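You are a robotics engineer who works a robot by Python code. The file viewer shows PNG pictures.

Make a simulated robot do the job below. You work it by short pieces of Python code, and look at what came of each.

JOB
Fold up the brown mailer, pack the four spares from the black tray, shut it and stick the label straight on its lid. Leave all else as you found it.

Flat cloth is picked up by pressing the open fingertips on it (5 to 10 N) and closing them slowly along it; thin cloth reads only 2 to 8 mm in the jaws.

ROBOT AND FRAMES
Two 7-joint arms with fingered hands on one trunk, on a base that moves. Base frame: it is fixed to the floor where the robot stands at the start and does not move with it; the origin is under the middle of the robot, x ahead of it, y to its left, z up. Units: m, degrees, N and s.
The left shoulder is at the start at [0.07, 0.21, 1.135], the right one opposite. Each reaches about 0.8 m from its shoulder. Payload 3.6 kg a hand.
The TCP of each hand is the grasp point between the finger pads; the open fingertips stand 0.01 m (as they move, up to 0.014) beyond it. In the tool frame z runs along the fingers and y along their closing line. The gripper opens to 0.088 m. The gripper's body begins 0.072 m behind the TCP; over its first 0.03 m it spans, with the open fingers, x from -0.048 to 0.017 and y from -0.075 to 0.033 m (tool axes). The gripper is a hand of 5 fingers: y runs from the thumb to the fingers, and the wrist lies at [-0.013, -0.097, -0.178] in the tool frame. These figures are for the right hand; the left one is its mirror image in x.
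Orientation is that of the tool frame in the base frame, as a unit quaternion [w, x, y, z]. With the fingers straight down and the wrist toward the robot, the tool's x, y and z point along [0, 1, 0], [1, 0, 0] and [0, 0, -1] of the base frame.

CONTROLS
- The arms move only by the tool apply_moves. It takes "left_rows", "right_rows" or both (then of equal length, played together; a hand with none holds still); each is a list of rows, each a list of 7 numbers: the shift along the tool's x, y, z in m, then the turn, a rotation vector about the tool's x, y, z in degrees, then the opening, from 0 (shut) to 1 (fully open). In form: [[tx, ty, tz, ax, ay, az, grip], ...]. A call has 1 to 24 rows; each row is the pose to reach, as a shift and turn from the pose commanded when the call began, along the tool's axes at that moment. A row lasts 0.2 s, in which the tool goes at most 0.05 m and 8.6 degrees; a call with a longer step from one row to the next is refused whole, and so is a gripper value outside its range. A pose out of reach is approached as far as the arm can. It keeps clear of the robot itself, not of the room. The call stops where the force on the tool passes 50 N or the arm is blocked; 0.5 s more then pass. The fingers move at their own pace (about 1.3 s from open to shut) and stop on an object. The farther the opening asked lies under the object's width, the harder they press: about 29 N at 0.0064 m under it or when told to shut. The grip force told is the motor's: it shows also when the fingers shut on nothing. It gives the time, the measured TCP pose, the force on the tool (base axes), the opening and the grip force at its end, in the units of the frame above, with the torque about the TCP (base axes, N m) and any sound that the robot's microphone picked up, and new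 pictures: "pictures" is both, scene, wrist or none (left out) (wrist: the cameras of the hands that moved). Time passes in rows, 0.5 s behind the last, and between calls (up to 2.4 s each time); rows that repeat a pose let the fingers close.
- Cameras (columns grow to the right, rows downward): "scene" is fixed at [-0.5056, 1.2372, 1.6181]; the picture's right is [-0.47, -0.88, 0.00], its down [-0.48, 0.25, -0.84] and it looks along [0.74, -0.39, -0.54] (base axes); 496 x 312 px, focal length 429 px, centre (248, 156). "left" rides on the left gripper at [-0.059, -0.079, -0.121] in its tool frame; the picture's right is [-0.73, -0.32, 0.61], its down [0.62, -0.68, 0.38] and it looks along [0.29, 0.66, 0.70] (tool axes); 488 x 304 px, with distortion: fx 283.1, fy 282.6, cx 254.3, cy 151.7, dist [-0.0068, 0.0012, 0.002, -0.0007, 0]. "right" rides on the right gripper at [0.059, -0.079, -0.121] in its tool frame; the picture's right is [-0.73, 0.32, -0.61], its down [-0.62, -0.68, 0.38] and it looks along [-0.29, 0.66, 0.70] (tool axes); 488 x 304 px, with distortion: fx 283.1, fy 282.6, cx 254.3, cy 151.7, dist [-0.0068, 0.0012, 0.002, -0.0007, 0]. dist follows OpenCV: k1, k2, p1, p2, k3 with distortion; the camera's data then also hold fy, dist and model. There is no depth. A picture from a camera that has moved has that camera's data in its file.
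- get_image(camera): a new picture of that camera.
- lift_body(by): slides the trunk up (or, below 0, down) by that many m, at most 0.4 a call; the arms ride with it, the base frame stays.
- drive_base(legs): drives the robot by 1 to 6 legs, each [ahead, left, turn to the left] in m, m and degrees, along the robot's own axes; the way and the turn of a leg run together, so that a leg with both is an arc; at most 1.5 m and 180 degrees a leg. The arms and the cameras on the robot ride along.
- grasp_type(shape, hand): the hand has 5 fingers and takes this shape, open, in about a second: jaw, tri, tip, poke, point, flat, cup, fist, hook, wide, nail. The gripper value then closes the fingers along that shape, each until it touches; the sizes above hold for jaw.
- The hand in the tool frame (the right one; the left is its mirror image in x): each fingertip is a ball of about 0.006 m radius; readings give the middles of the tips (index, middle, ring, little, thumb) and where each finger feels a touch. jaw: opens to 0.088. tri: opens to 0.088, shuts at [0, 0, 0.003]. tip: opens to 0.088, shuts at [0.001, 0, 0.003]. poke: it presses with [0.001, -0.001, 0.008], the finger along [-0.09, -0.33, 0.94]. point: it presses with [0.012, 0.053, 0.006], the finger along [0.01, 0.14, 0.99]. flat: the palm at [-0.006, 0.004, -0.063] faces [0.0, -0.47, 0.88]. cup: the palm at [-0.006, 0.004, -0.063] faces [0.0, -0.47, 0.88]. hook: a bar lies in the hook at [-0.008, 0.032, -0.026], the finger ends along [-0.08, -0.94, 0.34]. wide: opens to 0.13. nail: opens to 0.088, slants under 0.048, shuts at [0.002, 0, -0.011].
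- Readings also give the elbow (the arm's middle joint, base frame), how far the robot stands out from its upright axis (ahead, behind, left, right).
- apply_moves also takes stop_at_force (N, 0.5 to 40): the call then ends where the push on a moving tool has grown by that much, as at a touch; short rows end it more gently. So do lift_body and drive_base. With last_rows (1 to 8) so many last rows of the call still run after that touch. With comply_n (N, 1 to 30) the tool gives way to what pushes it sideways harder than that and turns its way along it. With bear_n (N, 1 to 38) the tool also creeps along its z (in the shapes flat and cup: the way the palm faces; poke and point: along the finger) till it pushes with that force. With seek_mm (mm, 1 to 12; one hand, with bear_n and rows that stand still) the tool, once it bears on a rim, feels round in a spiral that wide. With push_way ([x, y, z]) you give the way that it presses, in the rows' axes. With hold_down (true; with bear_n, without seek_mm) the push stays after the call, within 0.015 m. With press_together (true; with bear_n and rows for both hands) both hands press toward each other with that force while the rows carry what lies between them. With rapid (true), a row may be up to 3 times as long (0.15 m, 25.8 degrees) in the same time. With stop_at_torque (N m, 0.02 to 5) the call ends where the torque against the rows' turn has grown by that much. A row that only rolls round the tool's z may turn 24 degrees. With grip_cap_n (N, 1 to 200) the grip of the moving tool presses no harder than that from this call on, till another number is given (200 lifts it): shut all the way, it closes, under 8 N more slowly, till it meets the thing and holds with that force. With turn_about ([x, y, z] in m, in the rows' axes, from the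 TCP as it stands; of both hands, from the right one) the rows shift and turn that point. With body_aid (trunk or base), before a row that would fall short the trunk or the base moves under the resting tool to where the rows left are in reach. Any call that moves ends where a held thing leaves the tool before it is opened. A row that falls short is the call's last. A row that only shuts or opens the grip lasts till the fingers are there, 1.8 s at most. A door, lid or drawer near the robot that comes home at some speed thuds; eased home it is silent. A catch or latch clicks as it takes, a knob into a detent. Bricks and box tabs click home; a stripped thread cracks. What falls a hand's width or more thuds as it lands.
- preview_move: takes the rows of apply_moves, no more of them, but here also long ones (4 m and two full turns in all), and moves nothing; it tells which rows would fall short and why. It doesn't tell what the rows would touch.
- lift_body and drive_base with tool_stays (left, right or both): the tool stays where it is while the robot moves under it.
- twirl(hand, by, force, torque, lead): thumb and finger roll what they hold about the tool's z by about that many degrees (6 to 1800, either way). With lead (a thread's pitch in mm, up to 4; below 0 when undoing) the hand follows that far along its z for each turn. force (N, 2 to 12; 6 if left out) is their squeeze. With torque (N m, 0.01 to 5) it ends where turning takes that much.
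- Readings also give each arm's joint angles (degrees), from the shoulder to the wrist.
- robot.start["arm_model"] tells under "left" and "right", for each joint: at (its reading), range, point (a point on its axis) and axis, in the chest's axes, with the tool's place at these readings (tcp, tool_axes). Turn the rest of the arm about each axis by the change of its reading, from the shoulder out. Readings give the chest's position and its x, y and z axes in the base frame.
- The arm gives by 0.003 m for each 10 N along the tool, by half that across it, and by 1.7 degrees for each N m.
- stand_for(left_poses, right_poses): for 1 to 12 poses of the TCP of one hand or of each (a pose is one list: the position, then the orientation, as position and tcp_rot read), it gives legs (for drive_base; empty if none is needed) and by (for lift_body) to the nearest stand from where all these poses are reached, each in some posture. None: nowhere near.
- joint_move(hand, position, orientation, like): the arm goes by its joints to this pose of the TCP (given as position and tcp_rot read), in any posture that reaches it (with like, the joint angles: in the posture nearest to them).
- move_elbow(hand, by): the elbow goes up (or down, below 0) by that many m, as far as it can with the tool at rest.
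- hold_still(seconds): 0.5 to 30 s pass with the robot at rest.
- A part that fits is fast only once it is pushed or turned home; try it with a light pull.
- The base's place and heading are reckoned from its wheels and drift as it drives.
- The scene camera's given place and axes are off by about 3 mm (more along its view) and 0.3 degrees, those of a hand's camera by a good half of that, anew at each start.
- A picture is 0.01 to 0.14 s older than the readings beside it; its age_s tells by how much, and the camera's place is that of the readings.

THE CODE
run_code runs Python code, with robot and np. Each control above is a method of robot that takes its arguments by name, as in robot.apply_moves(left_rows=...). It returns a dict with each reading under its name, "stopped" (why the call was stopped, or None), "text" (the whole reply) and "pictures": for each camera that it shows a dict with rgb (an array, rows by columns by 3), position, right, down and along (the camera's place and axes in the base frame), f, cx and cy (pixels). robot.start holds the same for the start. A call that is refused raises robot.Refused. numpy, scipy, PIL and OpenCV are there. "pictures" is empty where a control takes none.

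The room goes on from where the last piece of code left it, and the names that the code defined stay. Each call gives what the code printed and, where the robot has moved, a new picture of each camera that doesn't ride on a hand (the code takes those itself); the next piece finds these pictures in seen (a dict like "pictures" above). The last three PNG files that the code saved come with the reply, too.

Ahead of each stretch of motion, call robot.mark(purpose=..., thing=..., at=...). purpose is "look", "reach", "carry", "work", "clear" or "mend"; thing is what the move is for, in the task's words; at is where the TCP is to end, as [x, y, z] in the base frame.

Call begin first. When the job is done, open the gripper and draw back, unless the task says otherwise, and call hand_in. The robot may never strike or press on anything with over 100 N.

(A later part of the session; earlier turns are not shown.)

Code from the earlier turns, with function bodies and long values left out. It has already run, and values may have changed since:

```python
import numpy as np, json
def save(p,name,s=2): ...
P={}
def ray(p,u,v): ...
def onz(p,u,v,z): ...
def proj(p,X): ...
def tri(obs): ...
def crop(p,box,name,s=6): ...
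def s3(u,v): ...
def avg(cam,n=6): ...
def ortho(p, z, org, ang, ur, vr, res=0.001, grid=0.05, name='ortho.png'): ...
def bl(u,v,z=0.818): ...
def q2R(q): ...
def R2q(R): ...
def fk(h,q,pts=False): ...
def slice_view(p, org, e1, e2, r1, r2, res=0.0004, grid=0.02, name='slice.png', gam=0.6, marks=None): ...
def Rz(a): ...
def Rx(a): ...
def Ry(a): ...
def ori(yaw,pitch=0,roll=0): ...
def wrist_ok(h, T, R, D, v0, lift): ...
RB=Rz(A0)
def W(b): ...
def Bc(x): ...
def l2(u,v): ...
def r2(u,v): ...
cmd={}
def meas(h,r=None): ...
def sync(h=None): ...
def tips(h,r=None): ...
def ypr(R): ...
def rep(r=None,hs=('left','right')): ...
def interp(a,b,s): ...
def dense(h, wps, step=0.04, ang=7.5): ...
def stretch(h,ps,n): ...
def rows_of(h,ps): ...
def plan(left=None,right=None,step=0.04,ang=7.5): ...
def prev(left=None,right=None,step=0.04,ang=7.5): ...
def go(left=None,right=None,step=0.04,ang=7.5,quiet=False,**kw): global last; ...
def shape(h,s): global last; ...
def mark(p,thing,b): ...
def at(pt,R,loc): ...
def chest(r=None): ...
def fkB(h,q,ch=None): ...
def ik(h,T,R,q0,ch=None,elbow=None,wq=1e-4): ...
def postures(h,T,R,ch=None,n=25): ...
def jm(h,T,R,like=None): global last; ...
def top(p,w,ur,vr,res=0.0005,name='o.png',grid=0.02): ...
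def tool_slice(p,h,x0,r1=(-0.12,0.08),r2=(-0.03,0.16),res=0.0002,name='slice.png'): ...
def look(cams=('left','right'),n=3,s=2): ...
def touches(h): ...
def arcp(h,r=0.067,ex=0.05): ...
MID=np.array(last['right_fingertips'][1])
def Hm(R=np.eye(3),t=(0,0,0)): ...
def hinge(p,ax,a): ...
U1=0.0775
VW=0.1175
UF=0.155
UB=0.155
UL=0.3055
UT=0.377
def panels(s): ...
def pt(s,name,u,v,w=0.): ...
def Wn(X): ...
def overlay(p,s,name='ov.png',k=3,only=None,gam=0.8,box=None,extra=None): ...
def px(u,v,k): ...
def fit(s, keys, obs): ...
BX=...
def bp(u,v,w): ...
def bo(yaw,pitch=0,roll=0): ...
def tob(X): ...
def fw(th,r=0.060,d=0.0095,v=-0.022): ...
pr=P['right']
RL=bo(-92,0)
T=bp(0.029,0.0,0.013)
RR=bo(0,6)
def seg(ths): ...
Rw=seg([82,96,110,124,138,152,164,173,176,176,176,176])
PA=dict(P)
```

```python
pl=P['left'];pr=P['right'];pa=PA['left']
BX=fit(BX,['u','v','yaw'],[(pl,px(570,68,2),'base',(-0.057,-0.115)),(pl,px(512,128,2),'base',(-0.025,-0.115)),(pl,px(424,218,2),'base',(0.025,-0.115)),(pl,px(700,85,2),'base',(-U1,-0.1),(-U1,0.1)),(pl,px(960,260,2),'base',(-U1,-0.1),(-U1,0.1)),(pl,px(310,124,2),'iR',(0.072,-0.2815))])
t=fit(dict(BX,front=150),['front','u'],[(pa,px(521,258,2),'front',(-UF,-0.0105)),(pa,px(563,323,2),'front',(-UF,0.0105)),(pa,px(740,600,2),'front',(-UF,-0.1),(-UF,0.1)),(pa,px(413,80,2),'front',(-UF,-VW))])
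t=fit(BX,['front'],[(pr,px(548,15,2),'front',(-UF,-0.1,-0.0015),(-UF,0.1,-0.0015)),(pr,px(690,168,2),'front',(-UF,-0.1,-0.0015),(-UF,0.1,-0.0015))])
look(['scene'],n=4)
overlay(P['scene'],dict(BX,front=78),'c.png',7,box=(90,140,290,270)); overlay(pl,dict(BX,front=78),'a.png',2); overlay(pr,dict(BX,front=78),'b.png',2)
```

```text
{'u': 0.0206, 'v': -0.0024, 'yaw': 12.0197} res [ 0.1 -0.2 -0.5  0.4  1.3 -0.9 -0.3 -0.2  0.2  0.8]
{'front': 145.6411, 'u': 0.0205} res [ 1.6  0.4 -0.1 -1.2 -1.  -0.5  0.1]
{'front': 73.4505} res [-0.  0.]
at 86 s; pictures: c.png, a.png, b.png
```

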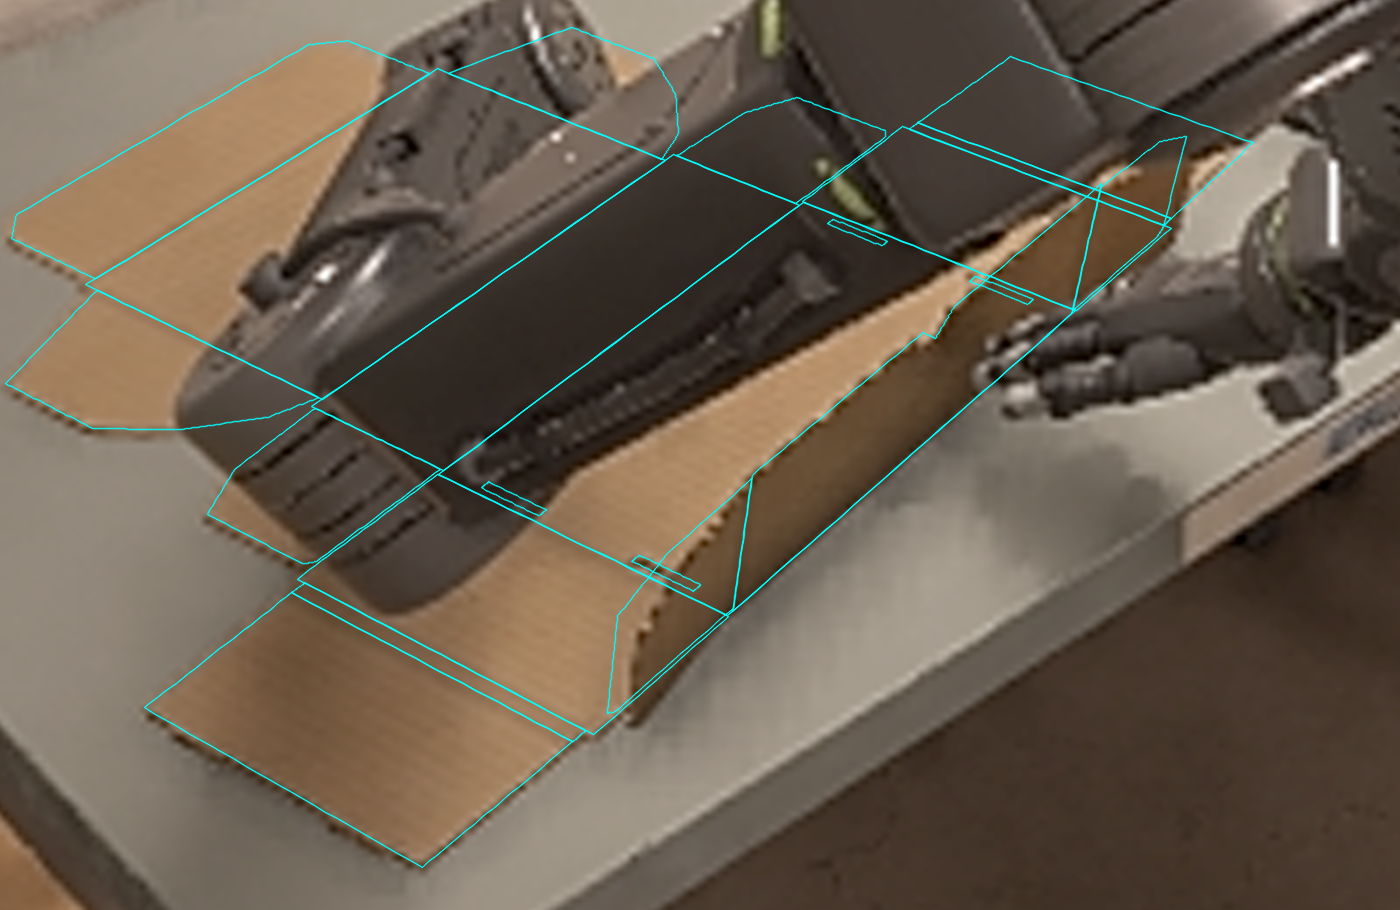

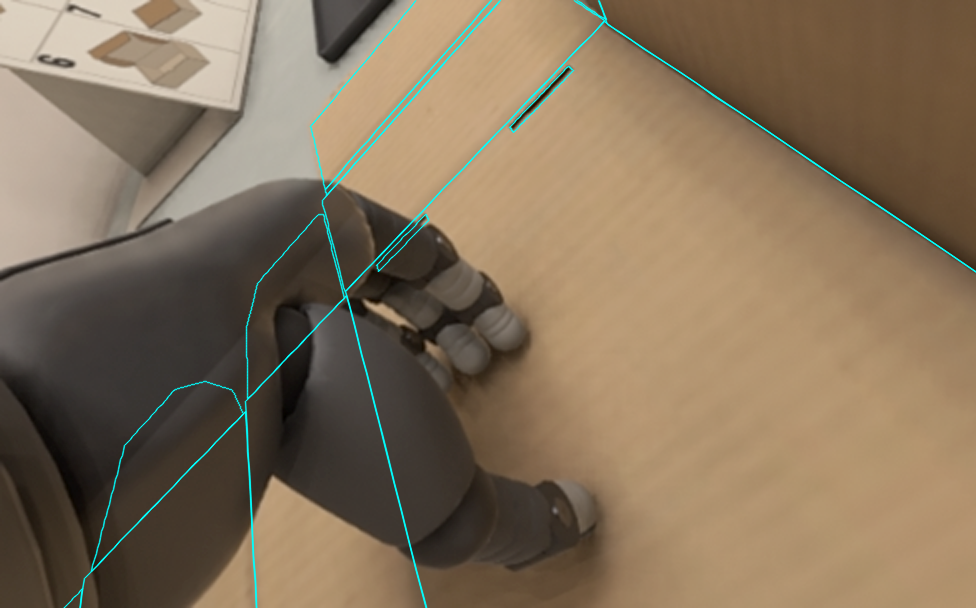

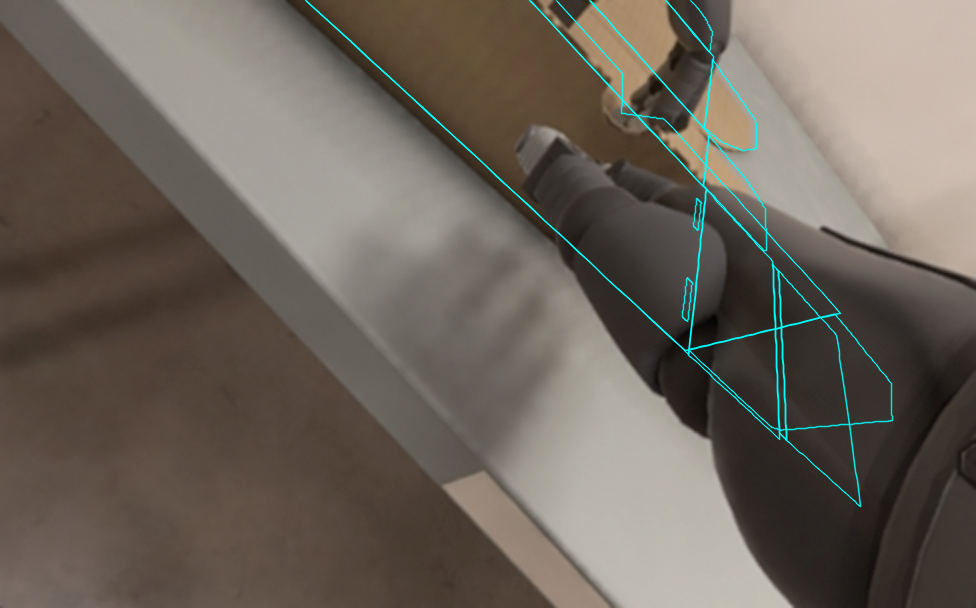

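```python
RR=bo(0,6)
Rw=seg([90,104,118,130,136,136,136,136,136])
mark('work','front wall of the brown mailer',Rw[-1][0])
go(right=Rw); print(tob(tips('right')).round(4)[1])
for i in range(3):
    last=robot.hold_still(seconds=4); print(last['t'],(np.array(last['right_ft_force'])@RB).round(2))
go(right=seg([122,106,90,76,70,70]))
look(['right','scene'],n=4)
overlay(P['scene'],dict(BX,front=78),'c.png',7,box=(90,140,290,270)); overlay(P['right'],dict(BX,front=78),'b.png',2)
```

```text
t 88.6 stopped: None
  left T [ 0.0387 -0.0019  0.0124] ypr [-80.6   0.2   0.2] F [-1.2 -4.5 22.8] w 0.0447 ff 0.0 q [43, 25, -66, 74, 78, -51, -49] elb [-0.18  0.28  0.26]
  right T [-0.1052 -0.0417  0.0256] ypr [11.8  5.9  0.2] F [-2.2 -1.8  0.4] w 0.0 ff 0.0 q [-8, 10, -45, 115, -23, -66, 36] elb [-0.42 -0.29  0.16]
  | left_mean force: [-0.24, -4.61, 22.18]
  | left_still pressing with: 22
  | left_touch: [[-0.0075, 0.0286, 0.0098], [0.0065, 0.0276, 0.0093], -, -, [-0.002, -0.033, 0.0096]]
  | right_mean force: [-1.84, -1.24, 0.73]
  | right_touch: [-, [-0.0066, 0.0954, -0.0151], -, -, -]
  | right joints allow a turn about the tool's z of: [30.0, -280.0]
[-0.0445 -0.0218  0.0517]
92.6 [-1.84 -0.92  1.6 ]
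96.6 [-2.26 -0.58  1.1 ]
100.6 [-1.16 -0.39  1.  ]
t 102.2 stopped: None
  left T [ 0.0389 -0.0004  0.0117] ypr [-80.8   0.2   0.1] F [ 0.4 -2.  23.5] w 0.0441 ff 0.0 q [43, 25, -66, 74, 78, -51, -49] elb [-0.18  0.28  0.26]
  right T [-0.1674 -0.0543  0.0312] ypr [12.   5.7  0.1] F [ 0.  -0.2 -1.3] w 0.0 ff 0.0 q [-18, 16, -48, 124, -29, -67, 40] elb [-0.46 -0.31  0.17]
  | left_still pressing with: 22
  | left_touch: [[-0.0084, 0.0298, 0.0098], [0.0079, 0.0276, 0.0094], -, -, [-0.0029, -0.0316, 0.0102]]
  | right joints allow a turn about the tool's z of: [40.0, -300.0]
at 102 s; pictures: scene, scene.png, c.png, b.png
```

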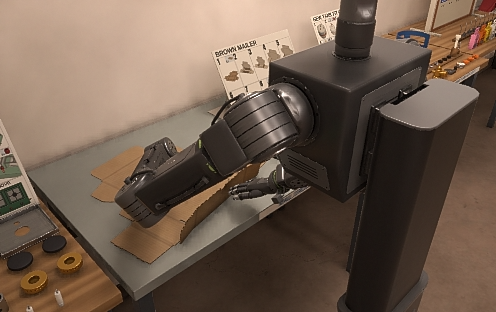

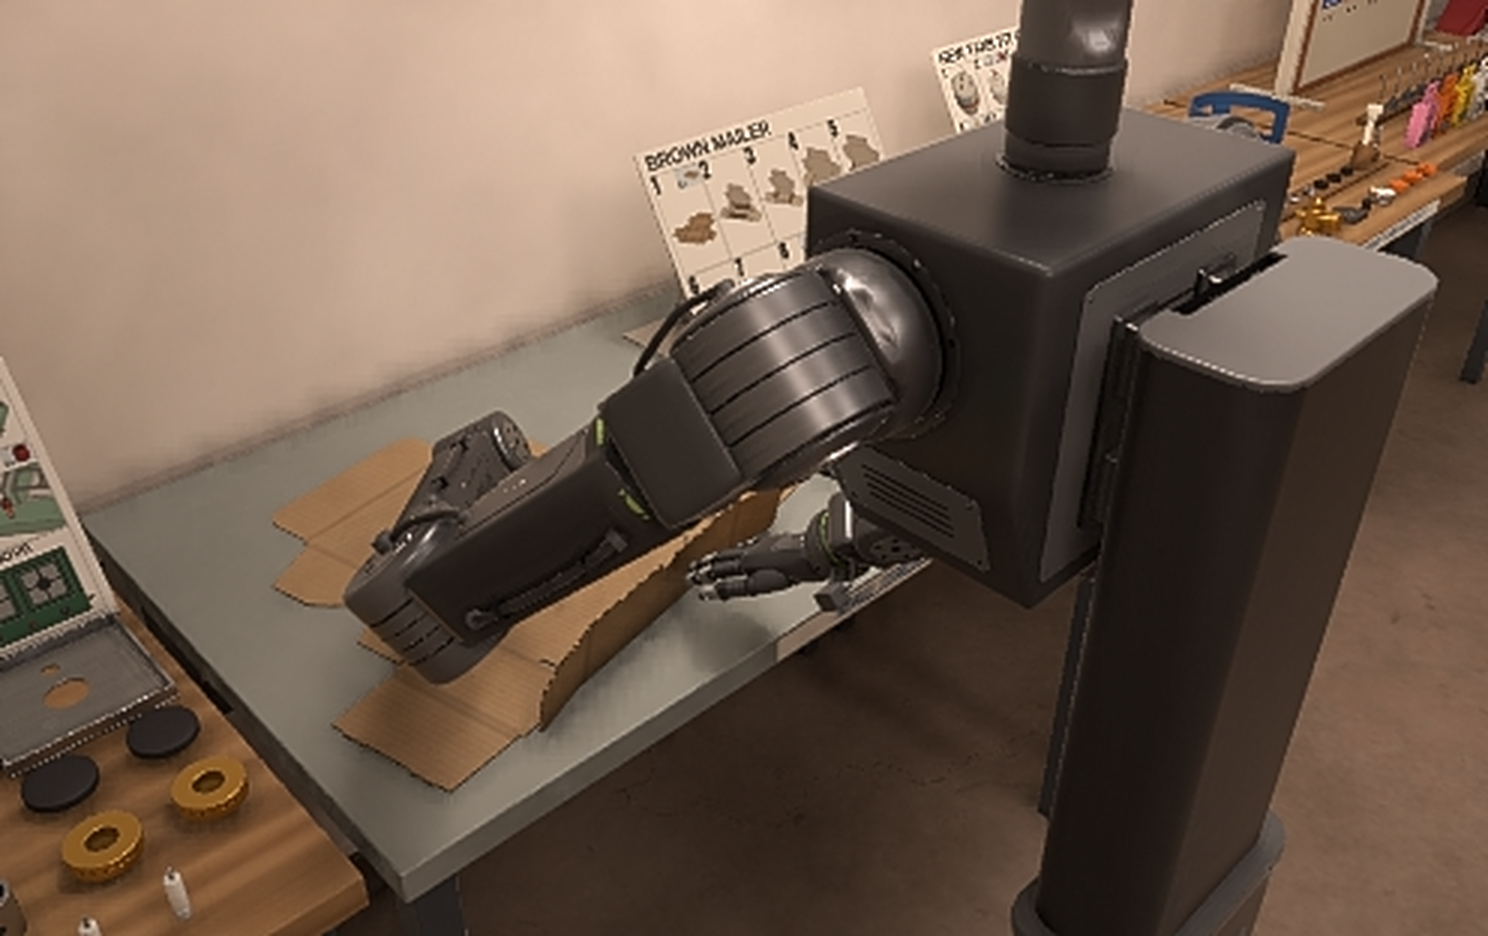

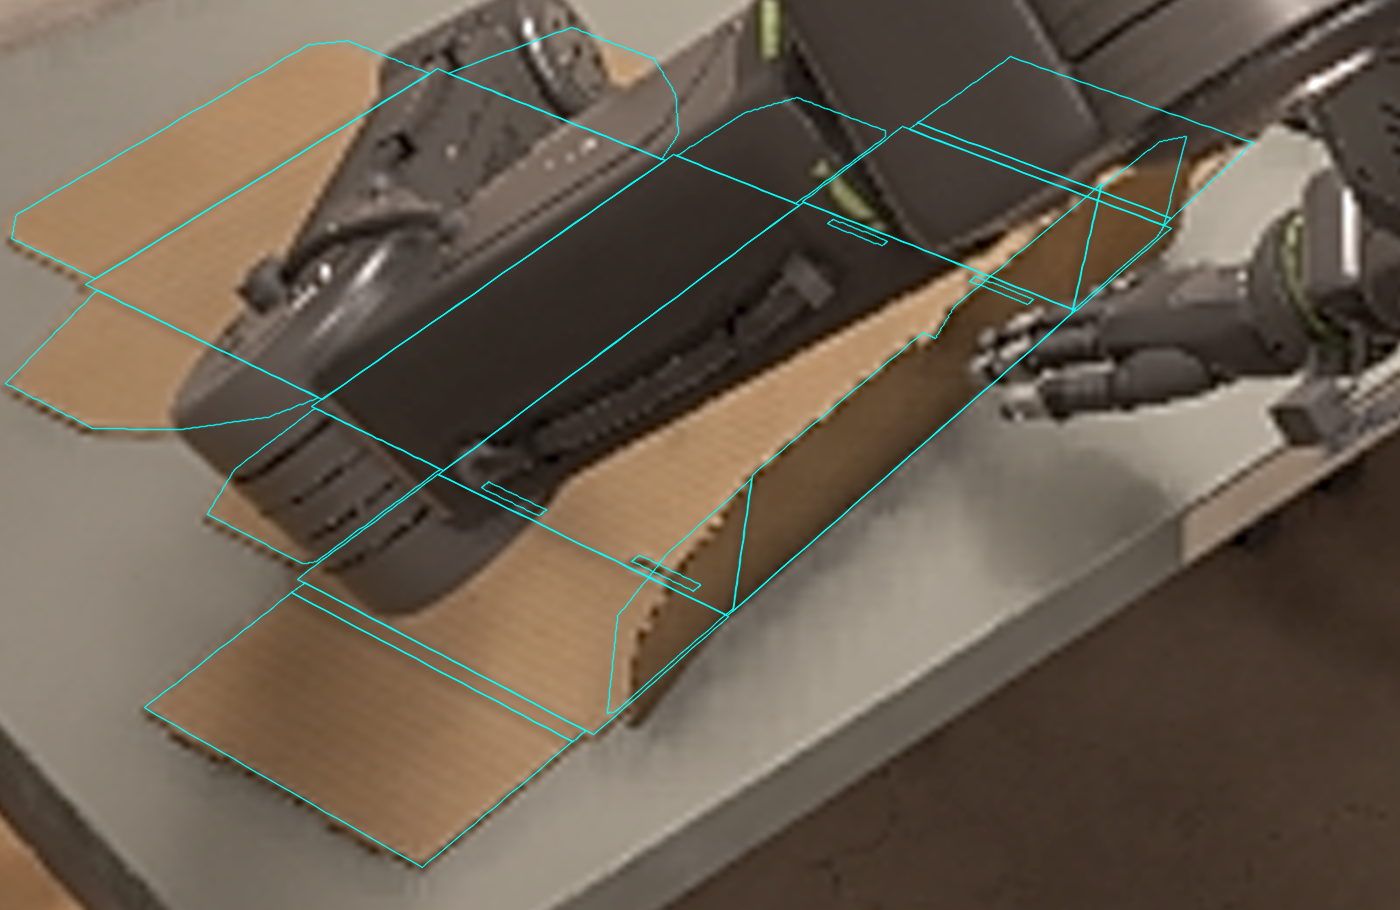

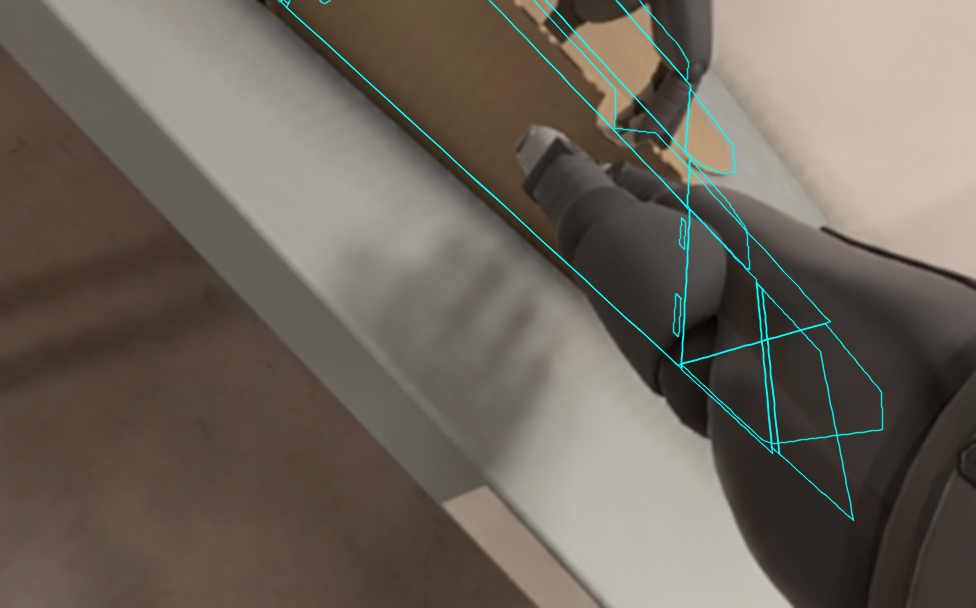

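```python
BX.update(front=78,efL=-10,efR=-8)
def roll_about(T,R,a,piv):
    Q=Rx(a); return np.array(piv)+Q@(np.array(T)-np.array(piv)), Q@R
PIN=np.array([-0.0895,-0.06,0.062])
T1=bp(*PIN); R1=bo(0,5)
T2=np.array([-0.105,0,0])+PIN; R2=ori(0,5)
T3,R3=roll_about(T2,R2,-7,(0,0.28,0))
print(T1,T2,T3)
for T,R in ((T1,R1),(T2,R2),(T3,R3)):
    print('--'); postures('left',T,R,n=14)
RRw=ori(78,10); 
print('right'); postures('right',at((0.135,-0.15,0.014),RRw,MID),RRw,n=14);
```

```text
[-0.05444293 -0.07972276  0.062     ] [-0.1945 -0.06    0.062 ] [-0.1945     -0.04990979  0.10297344]
--
   4 [-9, -19, -35, 103, -48, -73, 41] [-0.42  0.05  0.18]
   1 [-3, -11, -41, 103, -42, -80, 48] [-0.39  0.09  0.17]
   1 [-3, -11, -41, 103, 138, 80, -132] [-0.39  0.09  0.17]
   1 [-11, -22, -32, 103, -50, -70, 38] [-0.42  0.04  0.19]
   1 [-11, -22, -32, 103, -50, -70, 38] [-0.42  0.04  0.19]
   1 [-3, -11, -41, 103, -42, -80, 48] [-0.39  0.09  0.17]
   1 [87, -7, -134, 103, 42, -80, 144] [-0.09  0.11  0.43]
   1 [87, -7, -134, 103, -138, 80, -36] [-0.09  0.11  0.43]
   1 [87, -7, -134, 103, -138, 80, -36] [-0.09  0.11  0.43]
   1 [-3, -11, -41, 103, -42, -80, 48] [-0.39  0.09  0.17]
--
   14 [-33, -5, -45, 124, -50, -66, 36] [-0.54  0.12  0.2 ]
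   9 [-41, -14, -40, 124, -52, -57, 27] [-0.57  0.08  0.23]
   1 [-21, 6, -55, 124, -45, -79, 48] [-0.49  0.18  0.17]
   1 [-20, 6, -56, 124, -45, -80, 49] [-0.48  0.18  0.17]
   1 [-20, 6, -56, 124, -45, -80, 49] [-0.48  0.18  0.17]
   1 [-48, -22, -35, 124, -52, -48, 19] [-0.58  0.04  0.26]
   1 [-20, 6, -56, 124, -45, -80, 49] [-0.48  0.18  0.17]
   1 [-20, 6, -56, 124, 135, 80, -131] [-0.48  0.18  0.17]
--
   9 [-33, -2, -45, 135, -42, -70, 34] [-0.54  0.14  0.2 ]
   9 [-41, -11, -40, 135, -42, -62, 23] [-0.57  0.09  0.23]
   1 [-23, 7, -52, 135, -40, -79, 45] [-0.5   0.18  0.18]
   1 [-22, 8, -53, 135, -39, -80, 46] [-0.49  0.19  0.17]
   1 [-51, -22, -36, 135, -40, -52, 10] [-0.59  0.04  0.27]
   1 [-22, 8, -53, 135, 141, 80, -134] [-0.49  0.19  0.17]
   1 [-22, 8, -53, 135, -39, -80, 46] [-0.49  0.19  0.17]
   1 [-22, 8, -53, 135, -39, -80, 46] [-0.49  0.19  0.17]
   1 [-22, 8, -53, 135, -39, -80, 46] [-0.49  0.19  0.17]
right
   22 [56, 22, -86, 25, -39, 58, 73] [-0.15 -0.34  0.3 ]
   21 [55, 22, -81, 25, -44, 59, 74] [-0.15 -0.34  0.3 ]
   17 [50, 20, -56, 25, -69, 63, 77] [-0.16 -0.34  0.29]
   8 [45, 13, -13, 24, 69, -72, -103] [-0.16 -0.31  0.27]
   5 [44, 10, 1, 24, 55, -75, -104] [-0.16 -0.31  0.27]
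   1 [66, 18, -139, 24, -163, -56, -119] [-0.13 -0.33  0.32]
   1 [47, 3, 39, 24, 19, -80, -111] [-0.16 -0.29  0.27]
   1 [66, 18, -139, 24, -163, -56, -119] [-0.13 -0.33  0.32]
   1 [47, 3, 38, 24, 20, -80, -111] [-0.16 -0.29  0.27]
   1 [66, 17, -146, 24, -155, -57, -121] [-0.13 -0.33  0.32]
at 102 s; pictures: none, as the robot has not moved
```

```python
PIN=np.array([-0.0905,-0.036,0.060])
T1=bp(*PIN); R1=bo(0,14)
T2=np.array([-0.105,0.012,0])+PIN; R2=ori(0,14)
T3,R3=roll_about(T2,R2,-8,(0,0.29,0))
for T,R in ((T1,R1),(T3,R3)):
    print('--'); postures('left',T,R,n=10)
Lw=[(cmd['left'][0]+[0,0,0.05],bo(-80,0)),(bp(-0.03,-0.01,0.115),bo(-40,7)),(T1+[-0.01,0,0.045],R1),(T1,R1),(T3,R3)]
RRw=ori(70,10)
Rw=[(at(bp(-0.14,-0.10,0.10),bo(10,6),MID),bo(10,6)),(at((-0.06,-0.22,0.14),ori(45,8),MID),ori(45,8)),(at((0.12,-0.24,0.10),RRw,MID),RRw)]
prev(Lw,Rw)
```

```text
--
   8 [-15, -15, -35, 107, -55, -63, 45] [-0.45  0.07  0.18]
   5 [-5, -3, -46, 107, -48, -76, 56] [-0.4   0.13  0.16]
   3 [-3, -1, -48, 107, -46, -78, 58] [-0.39  0.14  0.16]
   1 [-20, -22, -30, 107, -59, -56, 40] [-0.47  0.04  0.19]
   1 [-1, 1, -50, 107, -45, -80, 60] [-0.38  0.15  0.16]
--
   5 [-21, 22, -56, 138, -45, -74, 60] [-0.48  0.26  0.19]
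   5 [-44, 1, -38, 138, -44, -51, 35] [-0.59  0.16  0.23]
   5 [-41, 5, -40, 138, -45, -55, 40] [-0.58  0.18  0.22]
   5 [-51, -9, -33, 138, -39, -43, 22] [-0.61  0.11  0.26]
   3 [-17, 24, -60, 138, -45, -77, 64] [-0.47  0.27  0.18]
   1 [-14, 26, -63, 138, -44, -80, 67] [-0.45  0.28  0.18]
20 rows; every row is in reach
left fingertips at the last pose, as now bent (base frame): [[0.293, 0.822, 0.925], [0.289, 0.835, 0.923], [0.284, 0.848, 0.924], [0.279, 0.862, 0.932], [0.24, 0.809, 0.911]]
right fingertips at the last pose, as now bent (base frame): [[0.61, 0.682, 0.922], [0.63, 0.689, 0.921], [0.647, 0.679, 0.919], [0.665, 0.66, 0.929], [0.584, 0.646, 0.936]]
at 102 s; pictures: scene
```

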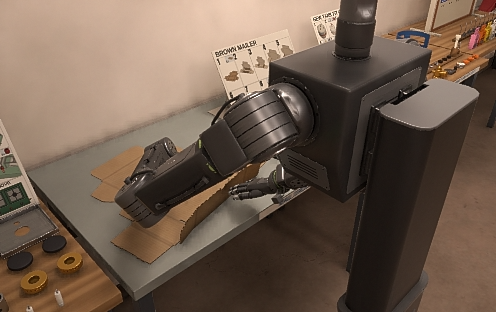

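```python
mark('reach','front wall of the brown mailer',T1)
go(Lw[:3],Rw,quiet=True)
go(left=[(T1,R1,None,0.02),(T1,R1,0.0),(T1,R1,0.0)])
print(tob(tips('left')).round(4))
look(); overlay(P['left'],BX,'a.png',2); overlay(P['right'],BX,'b.png',2)
```

```text
t 110.8 stopped: None
  left T [-0.0609 -0.0577  0.06  ] ypr [12.2 13.9 -0. ] F [ 0.5 -0.9  0.3] w 0.0 ff 28.9 q [-3, -1, -49, 107, -47, -78, 59] elb [-0.39  0.14  0.16]
  right T [ 0.0806 -0.3191  0.0664] ypr [70.  10.   0.2] F [-0.4  0.5 -1. ] w 0.0 ff 0.1 q [37, 45, -42, 65, 104, -63, -78] elb [-0.23 -0.45  0.3 ]
  | left_mean force: [0.51, -0.35, 0.17]
  | left_touch: [[-0.006, -0.0018, 0.0032], [0.0084, -0.0029, 0.0022], [0.023, -0.004, 0.0008], [0.0357, -0.0042, -0.0075], [-0.0011, -0.0056, 0.0023]]
  | right_mean force: [0.17, -0.01, -0.08]
  | left joints allow a turn about the tool's z of: [280.0, -10.0]
[[-0.0895 -0.0418  0.0575]
 [-0.09   -0.0291  0.0584]
 [-0.0912 -0.0138  0.0589]
 [-0.0938 -0.0014  0.0698]
 [-0.0991 -0.0376  0.0556]]
at 111 s; pictures: scene, right.png, a.png, b.png
```

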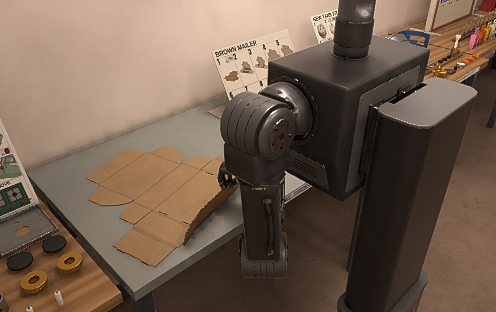

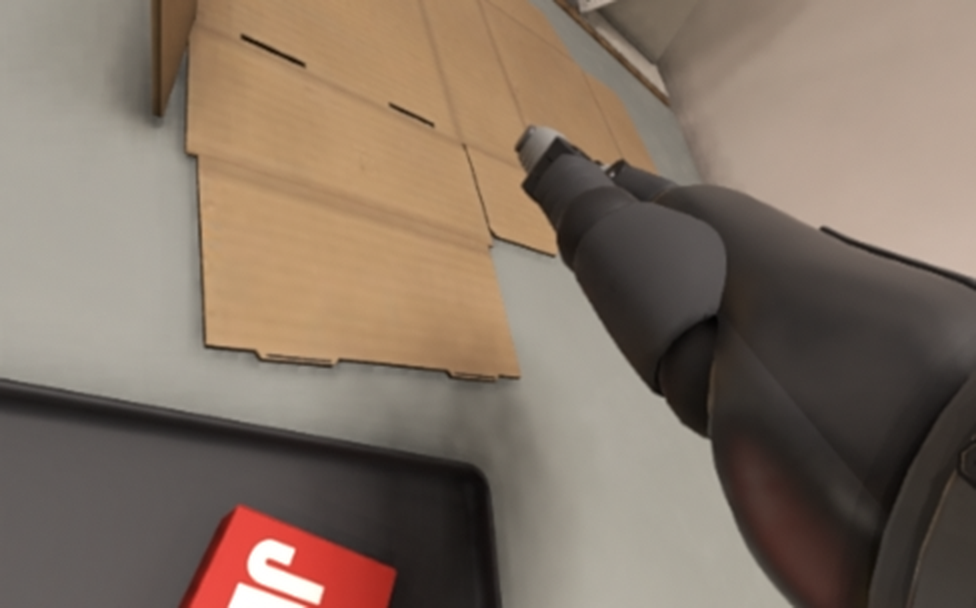

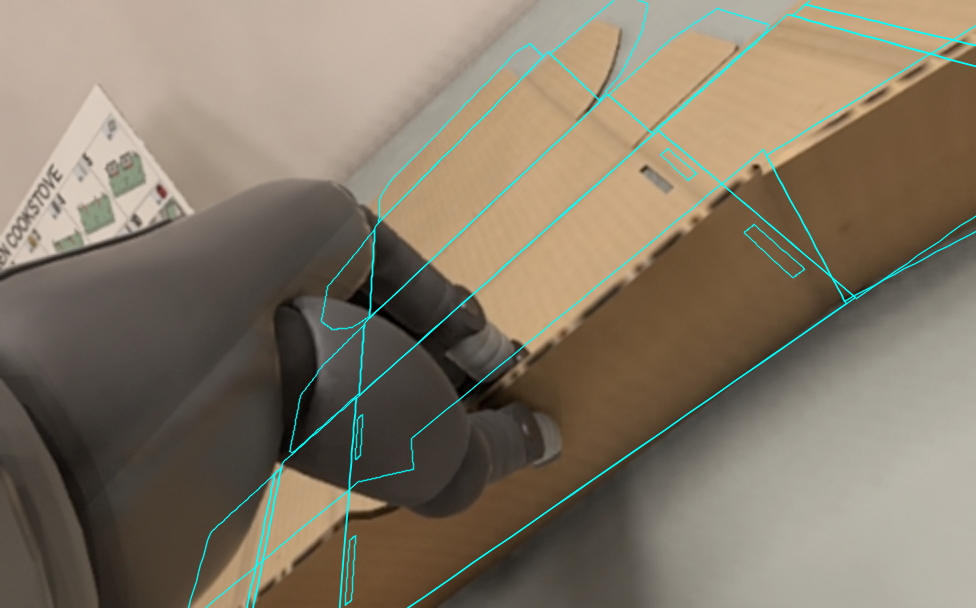

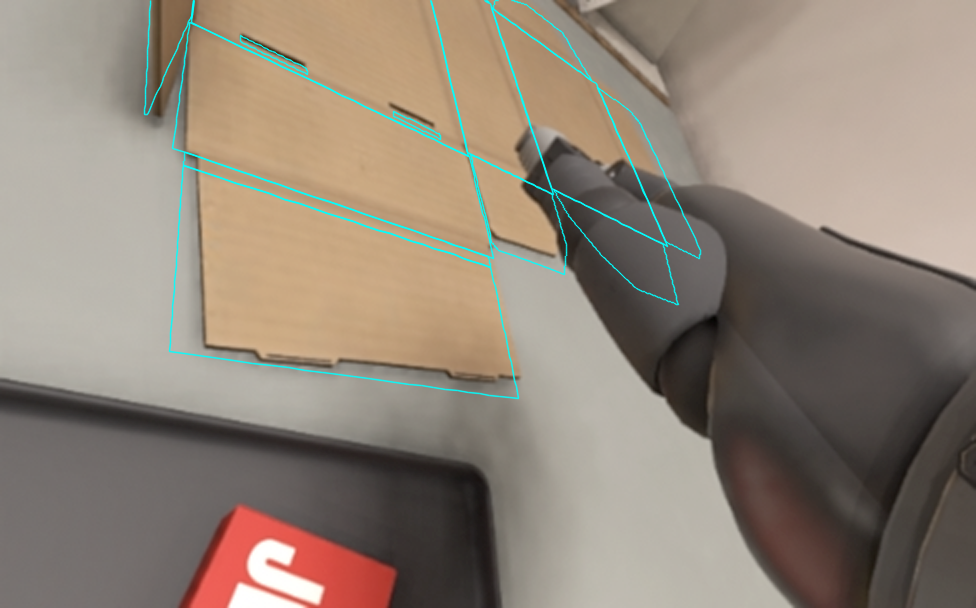

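```python
pl=P['left'];pr=P['right'];sc=seen['scene']
o1=[(pl,px(645,168,2),'base',(0.057,-0.115)),(pl,px(670,190,2),'base',(0.025,-0.115)),(pl,px(634,147,2),'base',(0.079,-0.118)),(pl,px(620,27,2),'wR',(0.221,-0.1795))]
o2=[(pr,px(241,36,2),'base',(-0.057,-0.114)),(pr,px(305,64,2),'base',(-0.025,-0.114)),(pr,px(390,103,2),'base',(0.025,-0.114)),(pr,px(434,124,2),'base',(0.057,-0.114)),(pr,px(206,344,2),'iR',(-0.072,-0.2815)),(pr,px(520,375,2),'iR',(0.072,-0.2815)),(pr,px(188,152,2),'oR',(-0.078,-0.1985))]
a=fit(BX,['u','v','yaw'],o1); b=fit(BX,['u','v','yaw'],o2); b=fit(BX,['u','v','yaw','w'],o2)
BX=fit(BX,['u','v','yaw'],o1+o2)
overlay(sc,BX,'c.png',7,box=(70,130,270,290))
```

```text
{'u': 0.0137, 'v': 0.0047, 'yaw': 15.4205} res [-0.6 -0.7  1.2  0.  -1.3  0.9  0.3 -0.5]
{'u': 0.0122, 'v': 0.003, 'yaw': 15.4152} res [-0.6 -1.9  0.4 -0.8  0.4 -0.6  1.2 -0.6 -0.4  1.4  3.7  1.5 -0.2 -2.3]
{'u': 0.013, 'v': 0.0068, 'yaw': 15.3911, 'w': -0.0043} res [-0.5  0.1 -0.2  0.8 -0.8  0.5 -0.2  0.3  0.  -0.1  1.   0.2  0.4 -1.2]
{'u': 0.0121, 'v': 0.0036, 'yaw': 15.5006} res [ 0.6 -0.6  2.6  0.2 -0.3  1.   0.9 -0.5 -0.4 -2.2  0.5 -1.1  0.5 -1.
  1.2 -0.9  0.4  0.7  3.8  0.8  0.3 -2.7]
at 111 s; pictures: c.png
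```

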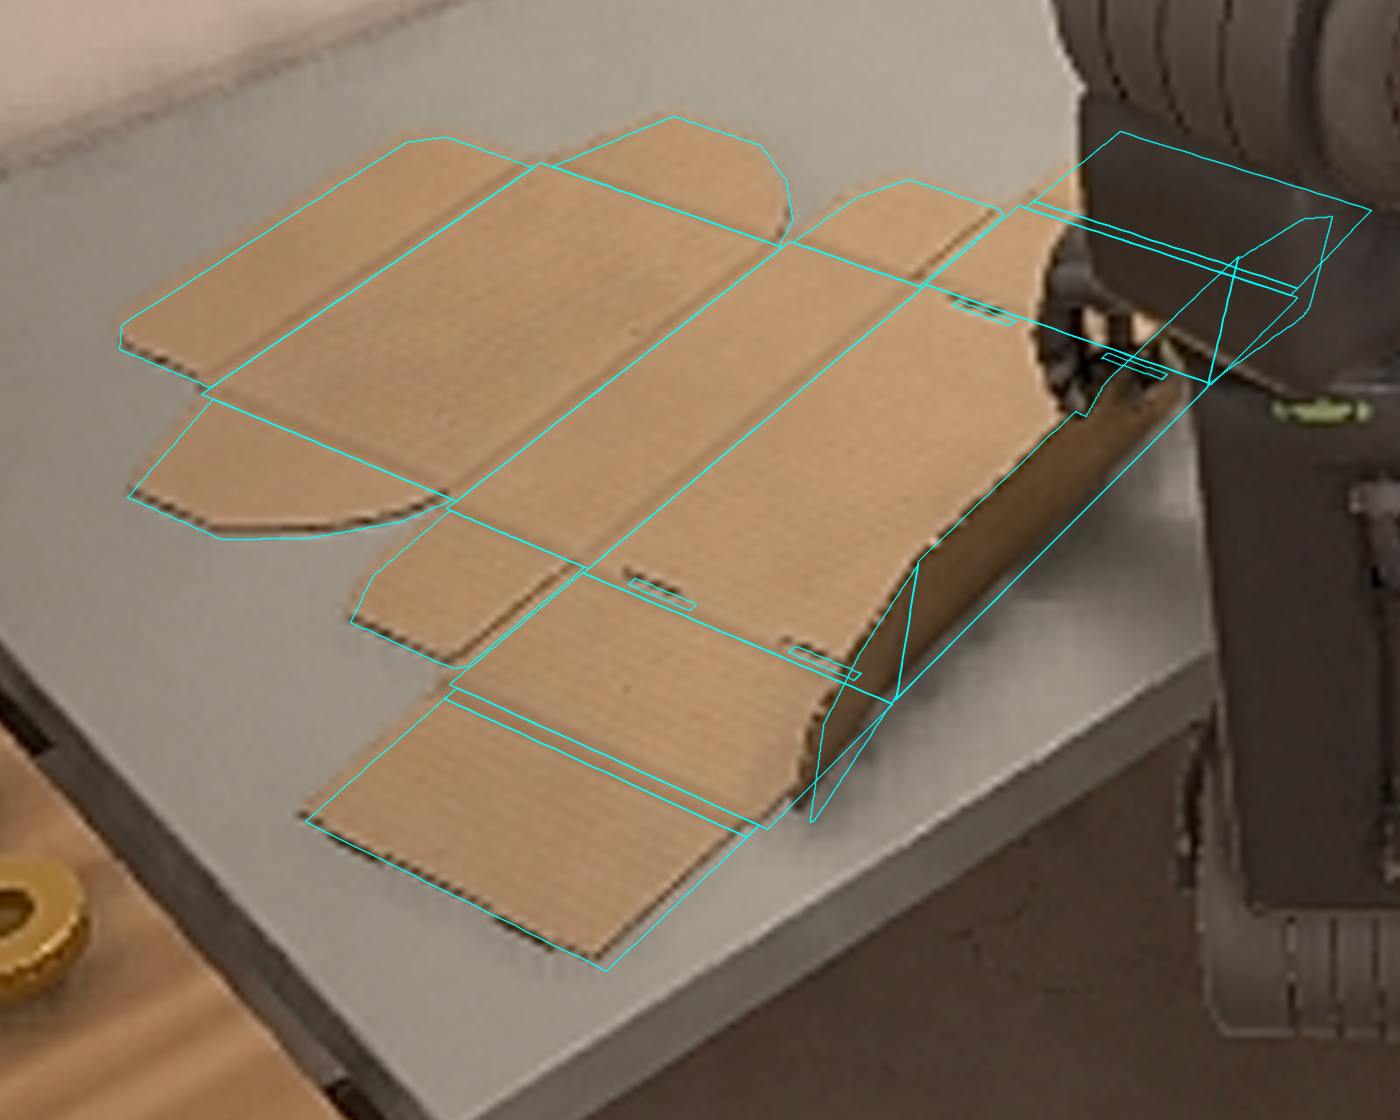

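```python
def carry(h,new):
    T,R=cmd[h]; Q=Rz(new['yaw']-BX['yaw'])
    return np.array([new['u'],new['v'],0])+Q@(T-np.array([BX['u'],BX['v'],0])), Q@R
NEW=dict(u=-0.105,v=0.012,yaw=0.)
T2,R2=carry('left',NEW); T3,R3=roll_about(T2,R2,-8,(0,0.295,0))
Lw=[(cmd['left'][0]+[-0.01,0,0.008],None),(T3,R3,None,0.02),(T3,R3)]
prev(Lw); mark('carry','brown mailer',T3)
go(Lw,ang=3); BX.update(NEW)
look(['right','scene'])
BXr=dict(BX,roll=-8,w=0.283*np.sin(np.radians(8)),v=0.015)
overlay(P['scene'],BXr,'c.png',6,box=(90,120,300,290)); overlay(P['right'],BXr,'b.png',2)
```

```text
9 rows; every row is in reach
left fingertips at the last pose, as now bent (base frame): [[0.271, 0.811, 0.923], [0.268, 0.824, 0.922], [0.263, 0.838, 0.92], [0.257, 0.851, 0.929], [0.261, 0.812, 0.92]]
t 113.0 stopped: None
  left T [-0.1924 -0.0164  0.1036] ypr [-3.5 14.3 -7.9] F [-0.  -0.4 -1. ] w 0.0 ff 28.5 q [-28, 18, -50, 138, -44, -66, 52] elb [-0.52  0.25  0.19]
  right T [ 0.0824 -0.3186  0.068 ] ypr [70.  10.   0.2] F [ 0.1 -0.   0.3] w 0.0 ff 0.0 q [38, 45, -42, 64, 104, -63, -79] elb [-0.24 -0.45  0.29]
  | left_touch: [[-0.0068, -0.0009, 0.0031], [0.0102, -0.0045, 0.0021], [0.0223, -0.0055, -0.0005], -, [-0.0007, -0.0053, 0.0017]]
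  | left joints allow a turn about the tool's z of: [290.0, -30.0]
at 113 s; pictures: scene, scene.png, c.png, b.png
```

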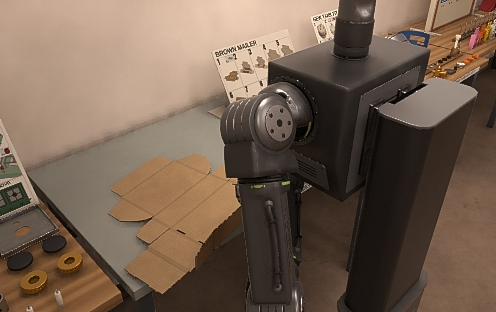

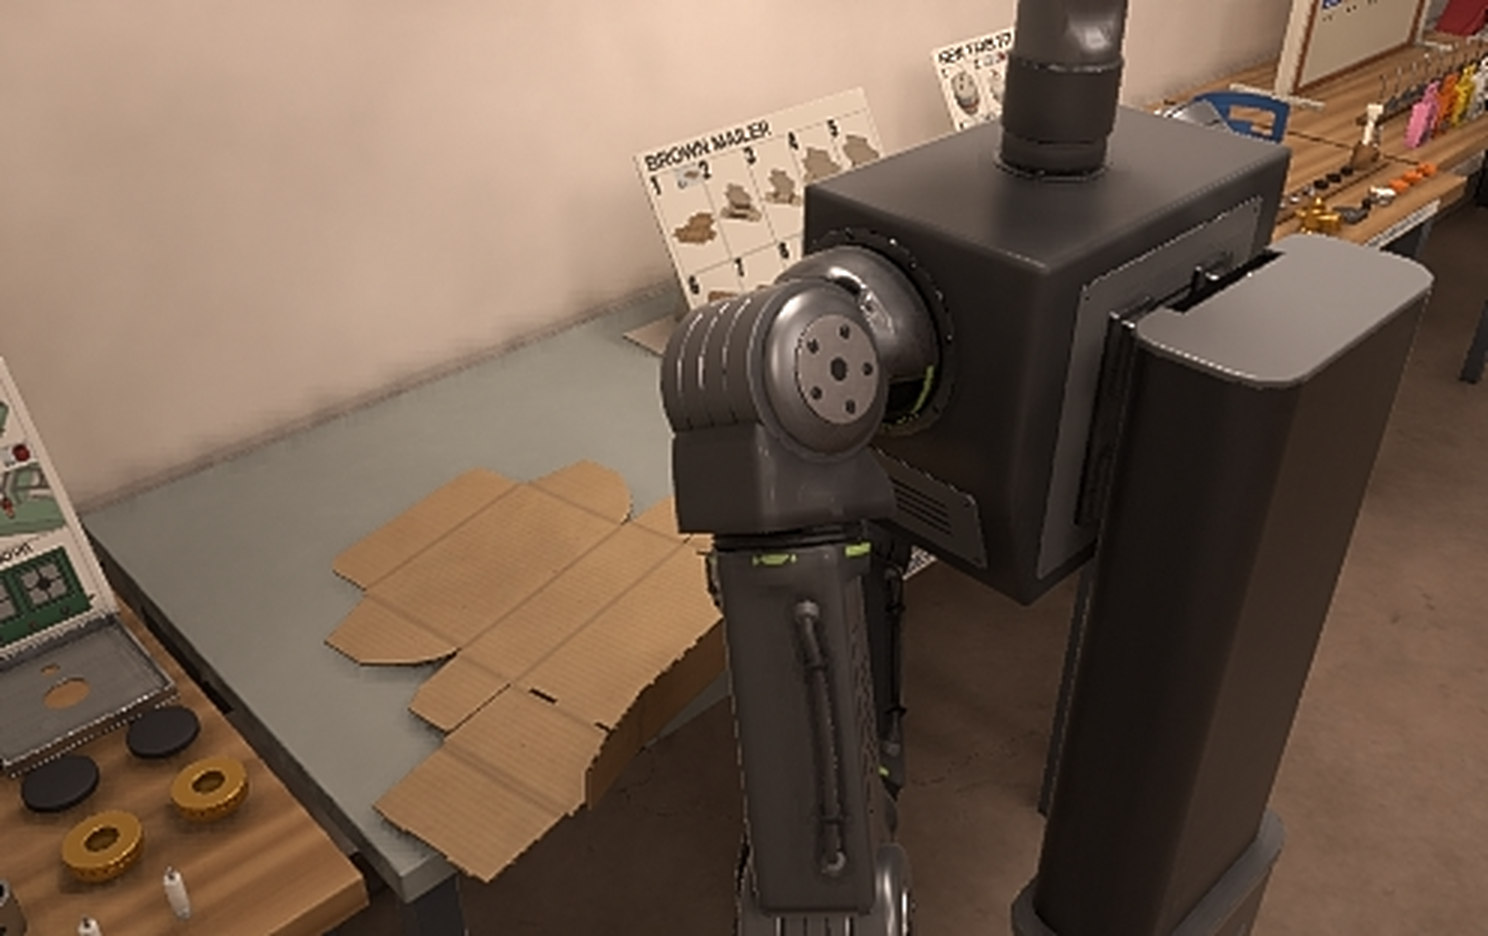

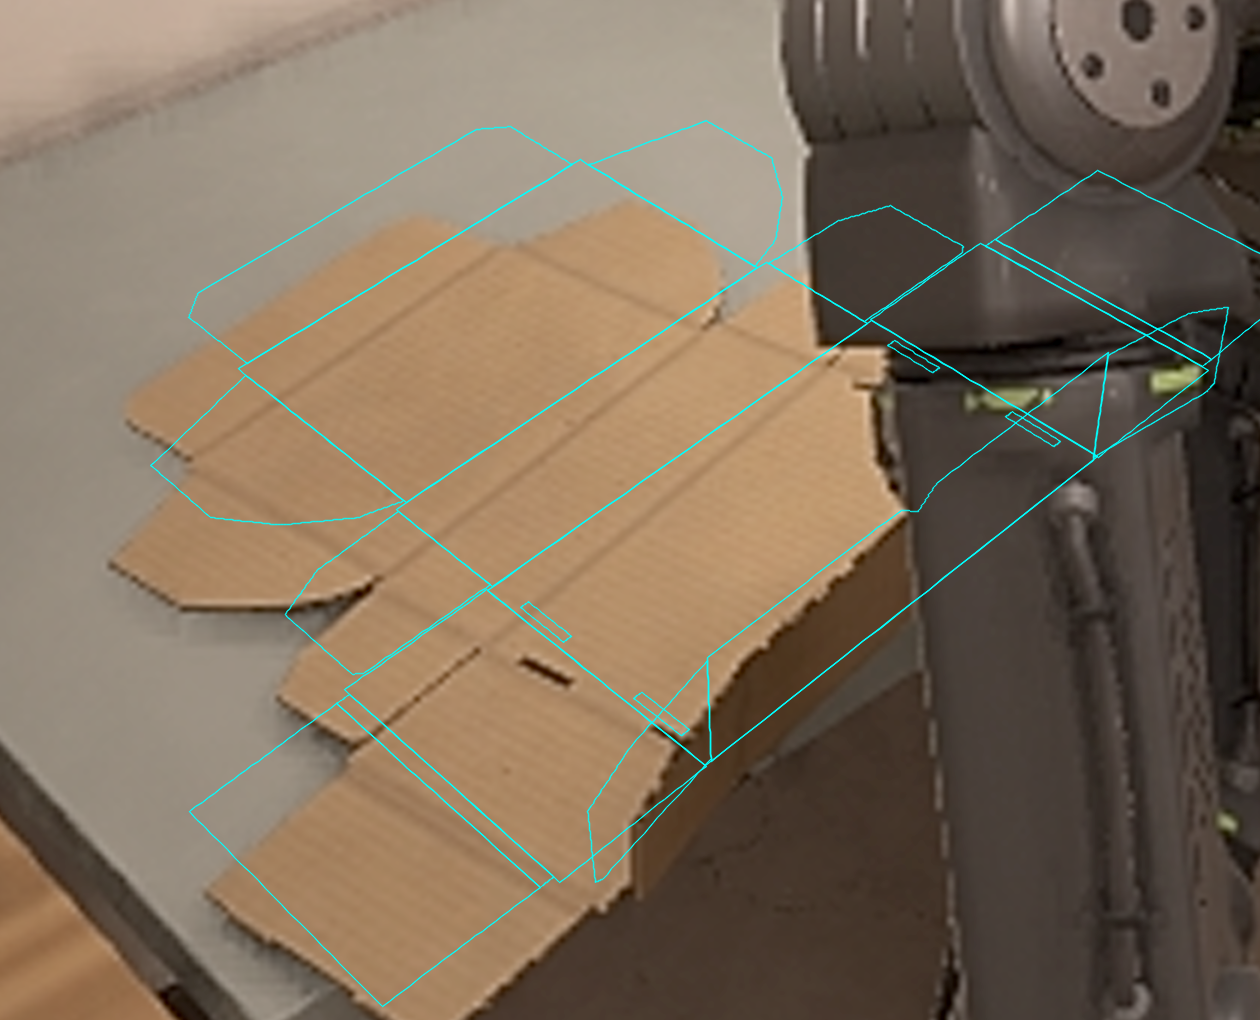

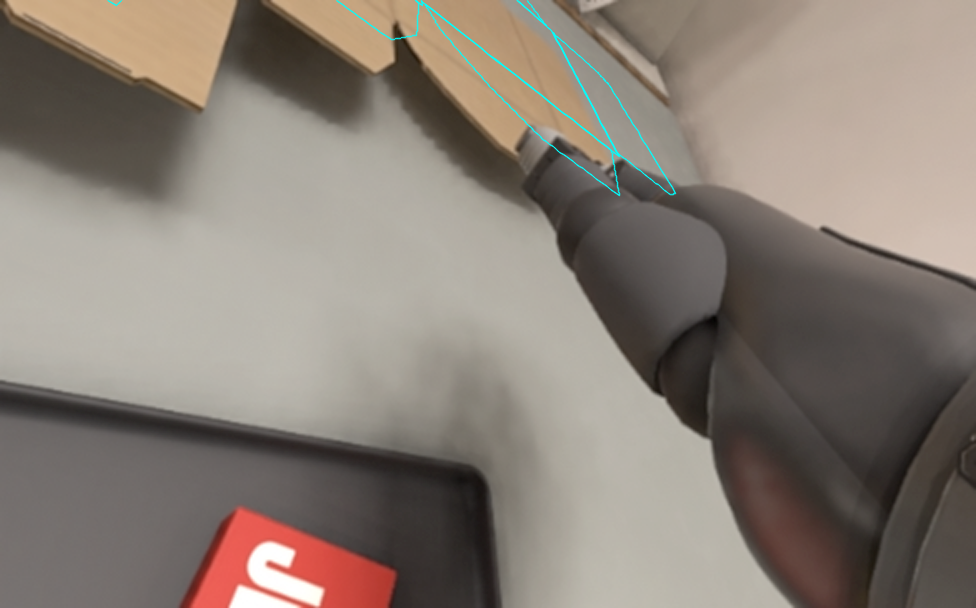

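```python
look(['left']); sc=P['scene']; pr=P['right']
def sx(u,v,k=6,o=(90,120)): return px(u,v,k)+np.array(o)
ob=[(sc,sx(125,418),'tuck',(UT-0.007,0.104)),(sc,sx(189,458),'lid',(UL,0.108)),(sc,sx(110,563),'wL',(0.277,0.1795)),(sc,sx(181,604),'wL',(0.221,0.1795)),(sc,sx(378,578),'lid',(UB,0.114)),(sc,sx(717,322),'lid',(UB,-0.114)),(sc,sx(510,245),'lid',(UL,-0.108)),(sc,sx(635,198),'wR',(0.277,-0.1795)),
(sc,sx(482,647),'base',(0.079,0.119)),(sc,sx(522,659),'base',(0.057,0.115)),(sc,sx(572,684),'base',(0.025,0.115)),(sc,sx(205,889),'iL',(0.072,0.2815)),(sc,sx(278,695),'ebL',(0.138,0.191)),(sc,sx(838,355),'base',(0.079,-0.119)),
(pr,px(203,104,2),'iR',(0.072,-0.2815)),(pr,px(376,69,2),'ebR',(0.138,-0.191)),(pr,px(398,21,2),'lid',(UB,-0.114)),(pr,px(137,77,2),'iR',(0.028,-0.2835))]
t=fit(BXr,['u','v','w','yaw','roll','tilt','back','lid','oL','oR'],ob)
overlay(sc,t,'c.png',5,box=(90,120,300,310)); overlay(pr,t,'b.png',2); overlay(P['left'],t,'a.png',2)
for n,q in (('wR',(0.221,-0.1795)),('wR',(0.277,-0.1795)),('ebR',(0.138,-0.191)),('iR',(0.072,-0.28)),('iR',(-0.072,-0.28)),('tuck',(UT,-0.1)),('tuck',(UT,0.1)),('iL',(0.072,0.28)),('iL',(-0.072,0.28))): print(n,q,pt(t,n,*q).round(3))
```

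```text
{'u': -0.1001, 'v': 0.0359, 'w': 0.0004, 'yaw': 7.0782, 'roll': -4.1484, 'tilt': -34.4457, 'back': -56.2731, 'lid': 22.0595, 'oL': -41.0121, 'oR': -3.5716} res [ -3.2  -1.2  -1.7   1.1  -2.7   1.2  -2.2   2.7  -1.1   3.4  -1.5   4.
  -1.9   1.   -1.2   1.3  -4.1  -4.   -4.2  -0.6  -4.6   4.4  -0.8  -1.4
  -3.2   1.4  -4.2  -1.5  25.1  -5.    1.8  -3.1  -3.4  -2.8 -24.6  11.9]
wR (0.221, -0.1795) [ 0.122 -0.116  0.032]
wR (0.277, -0.1795) [ 0.178 -0.109  0.032]
ebR (0.138, -0.191) [ 0.042 -0.137  0.039]
iR (0.072, -0.28) [-0.002 -0.231  0.056]
iR (-0.072, -0.28) [-0.119 -0.251 -0.025]
tuck (0.377, -0.1) [ 0.267 -0.018  0.027]
tuck (0.377, 0.1) [0.243 0.18  0.012]
iL (0.072, 0.28) [-0.012  0.286 -0.059]
iL (-0.072, 0.28) [-0.129  0.265 -0.141]
at 113 s; pictures: c.png, b.png, a.png
```

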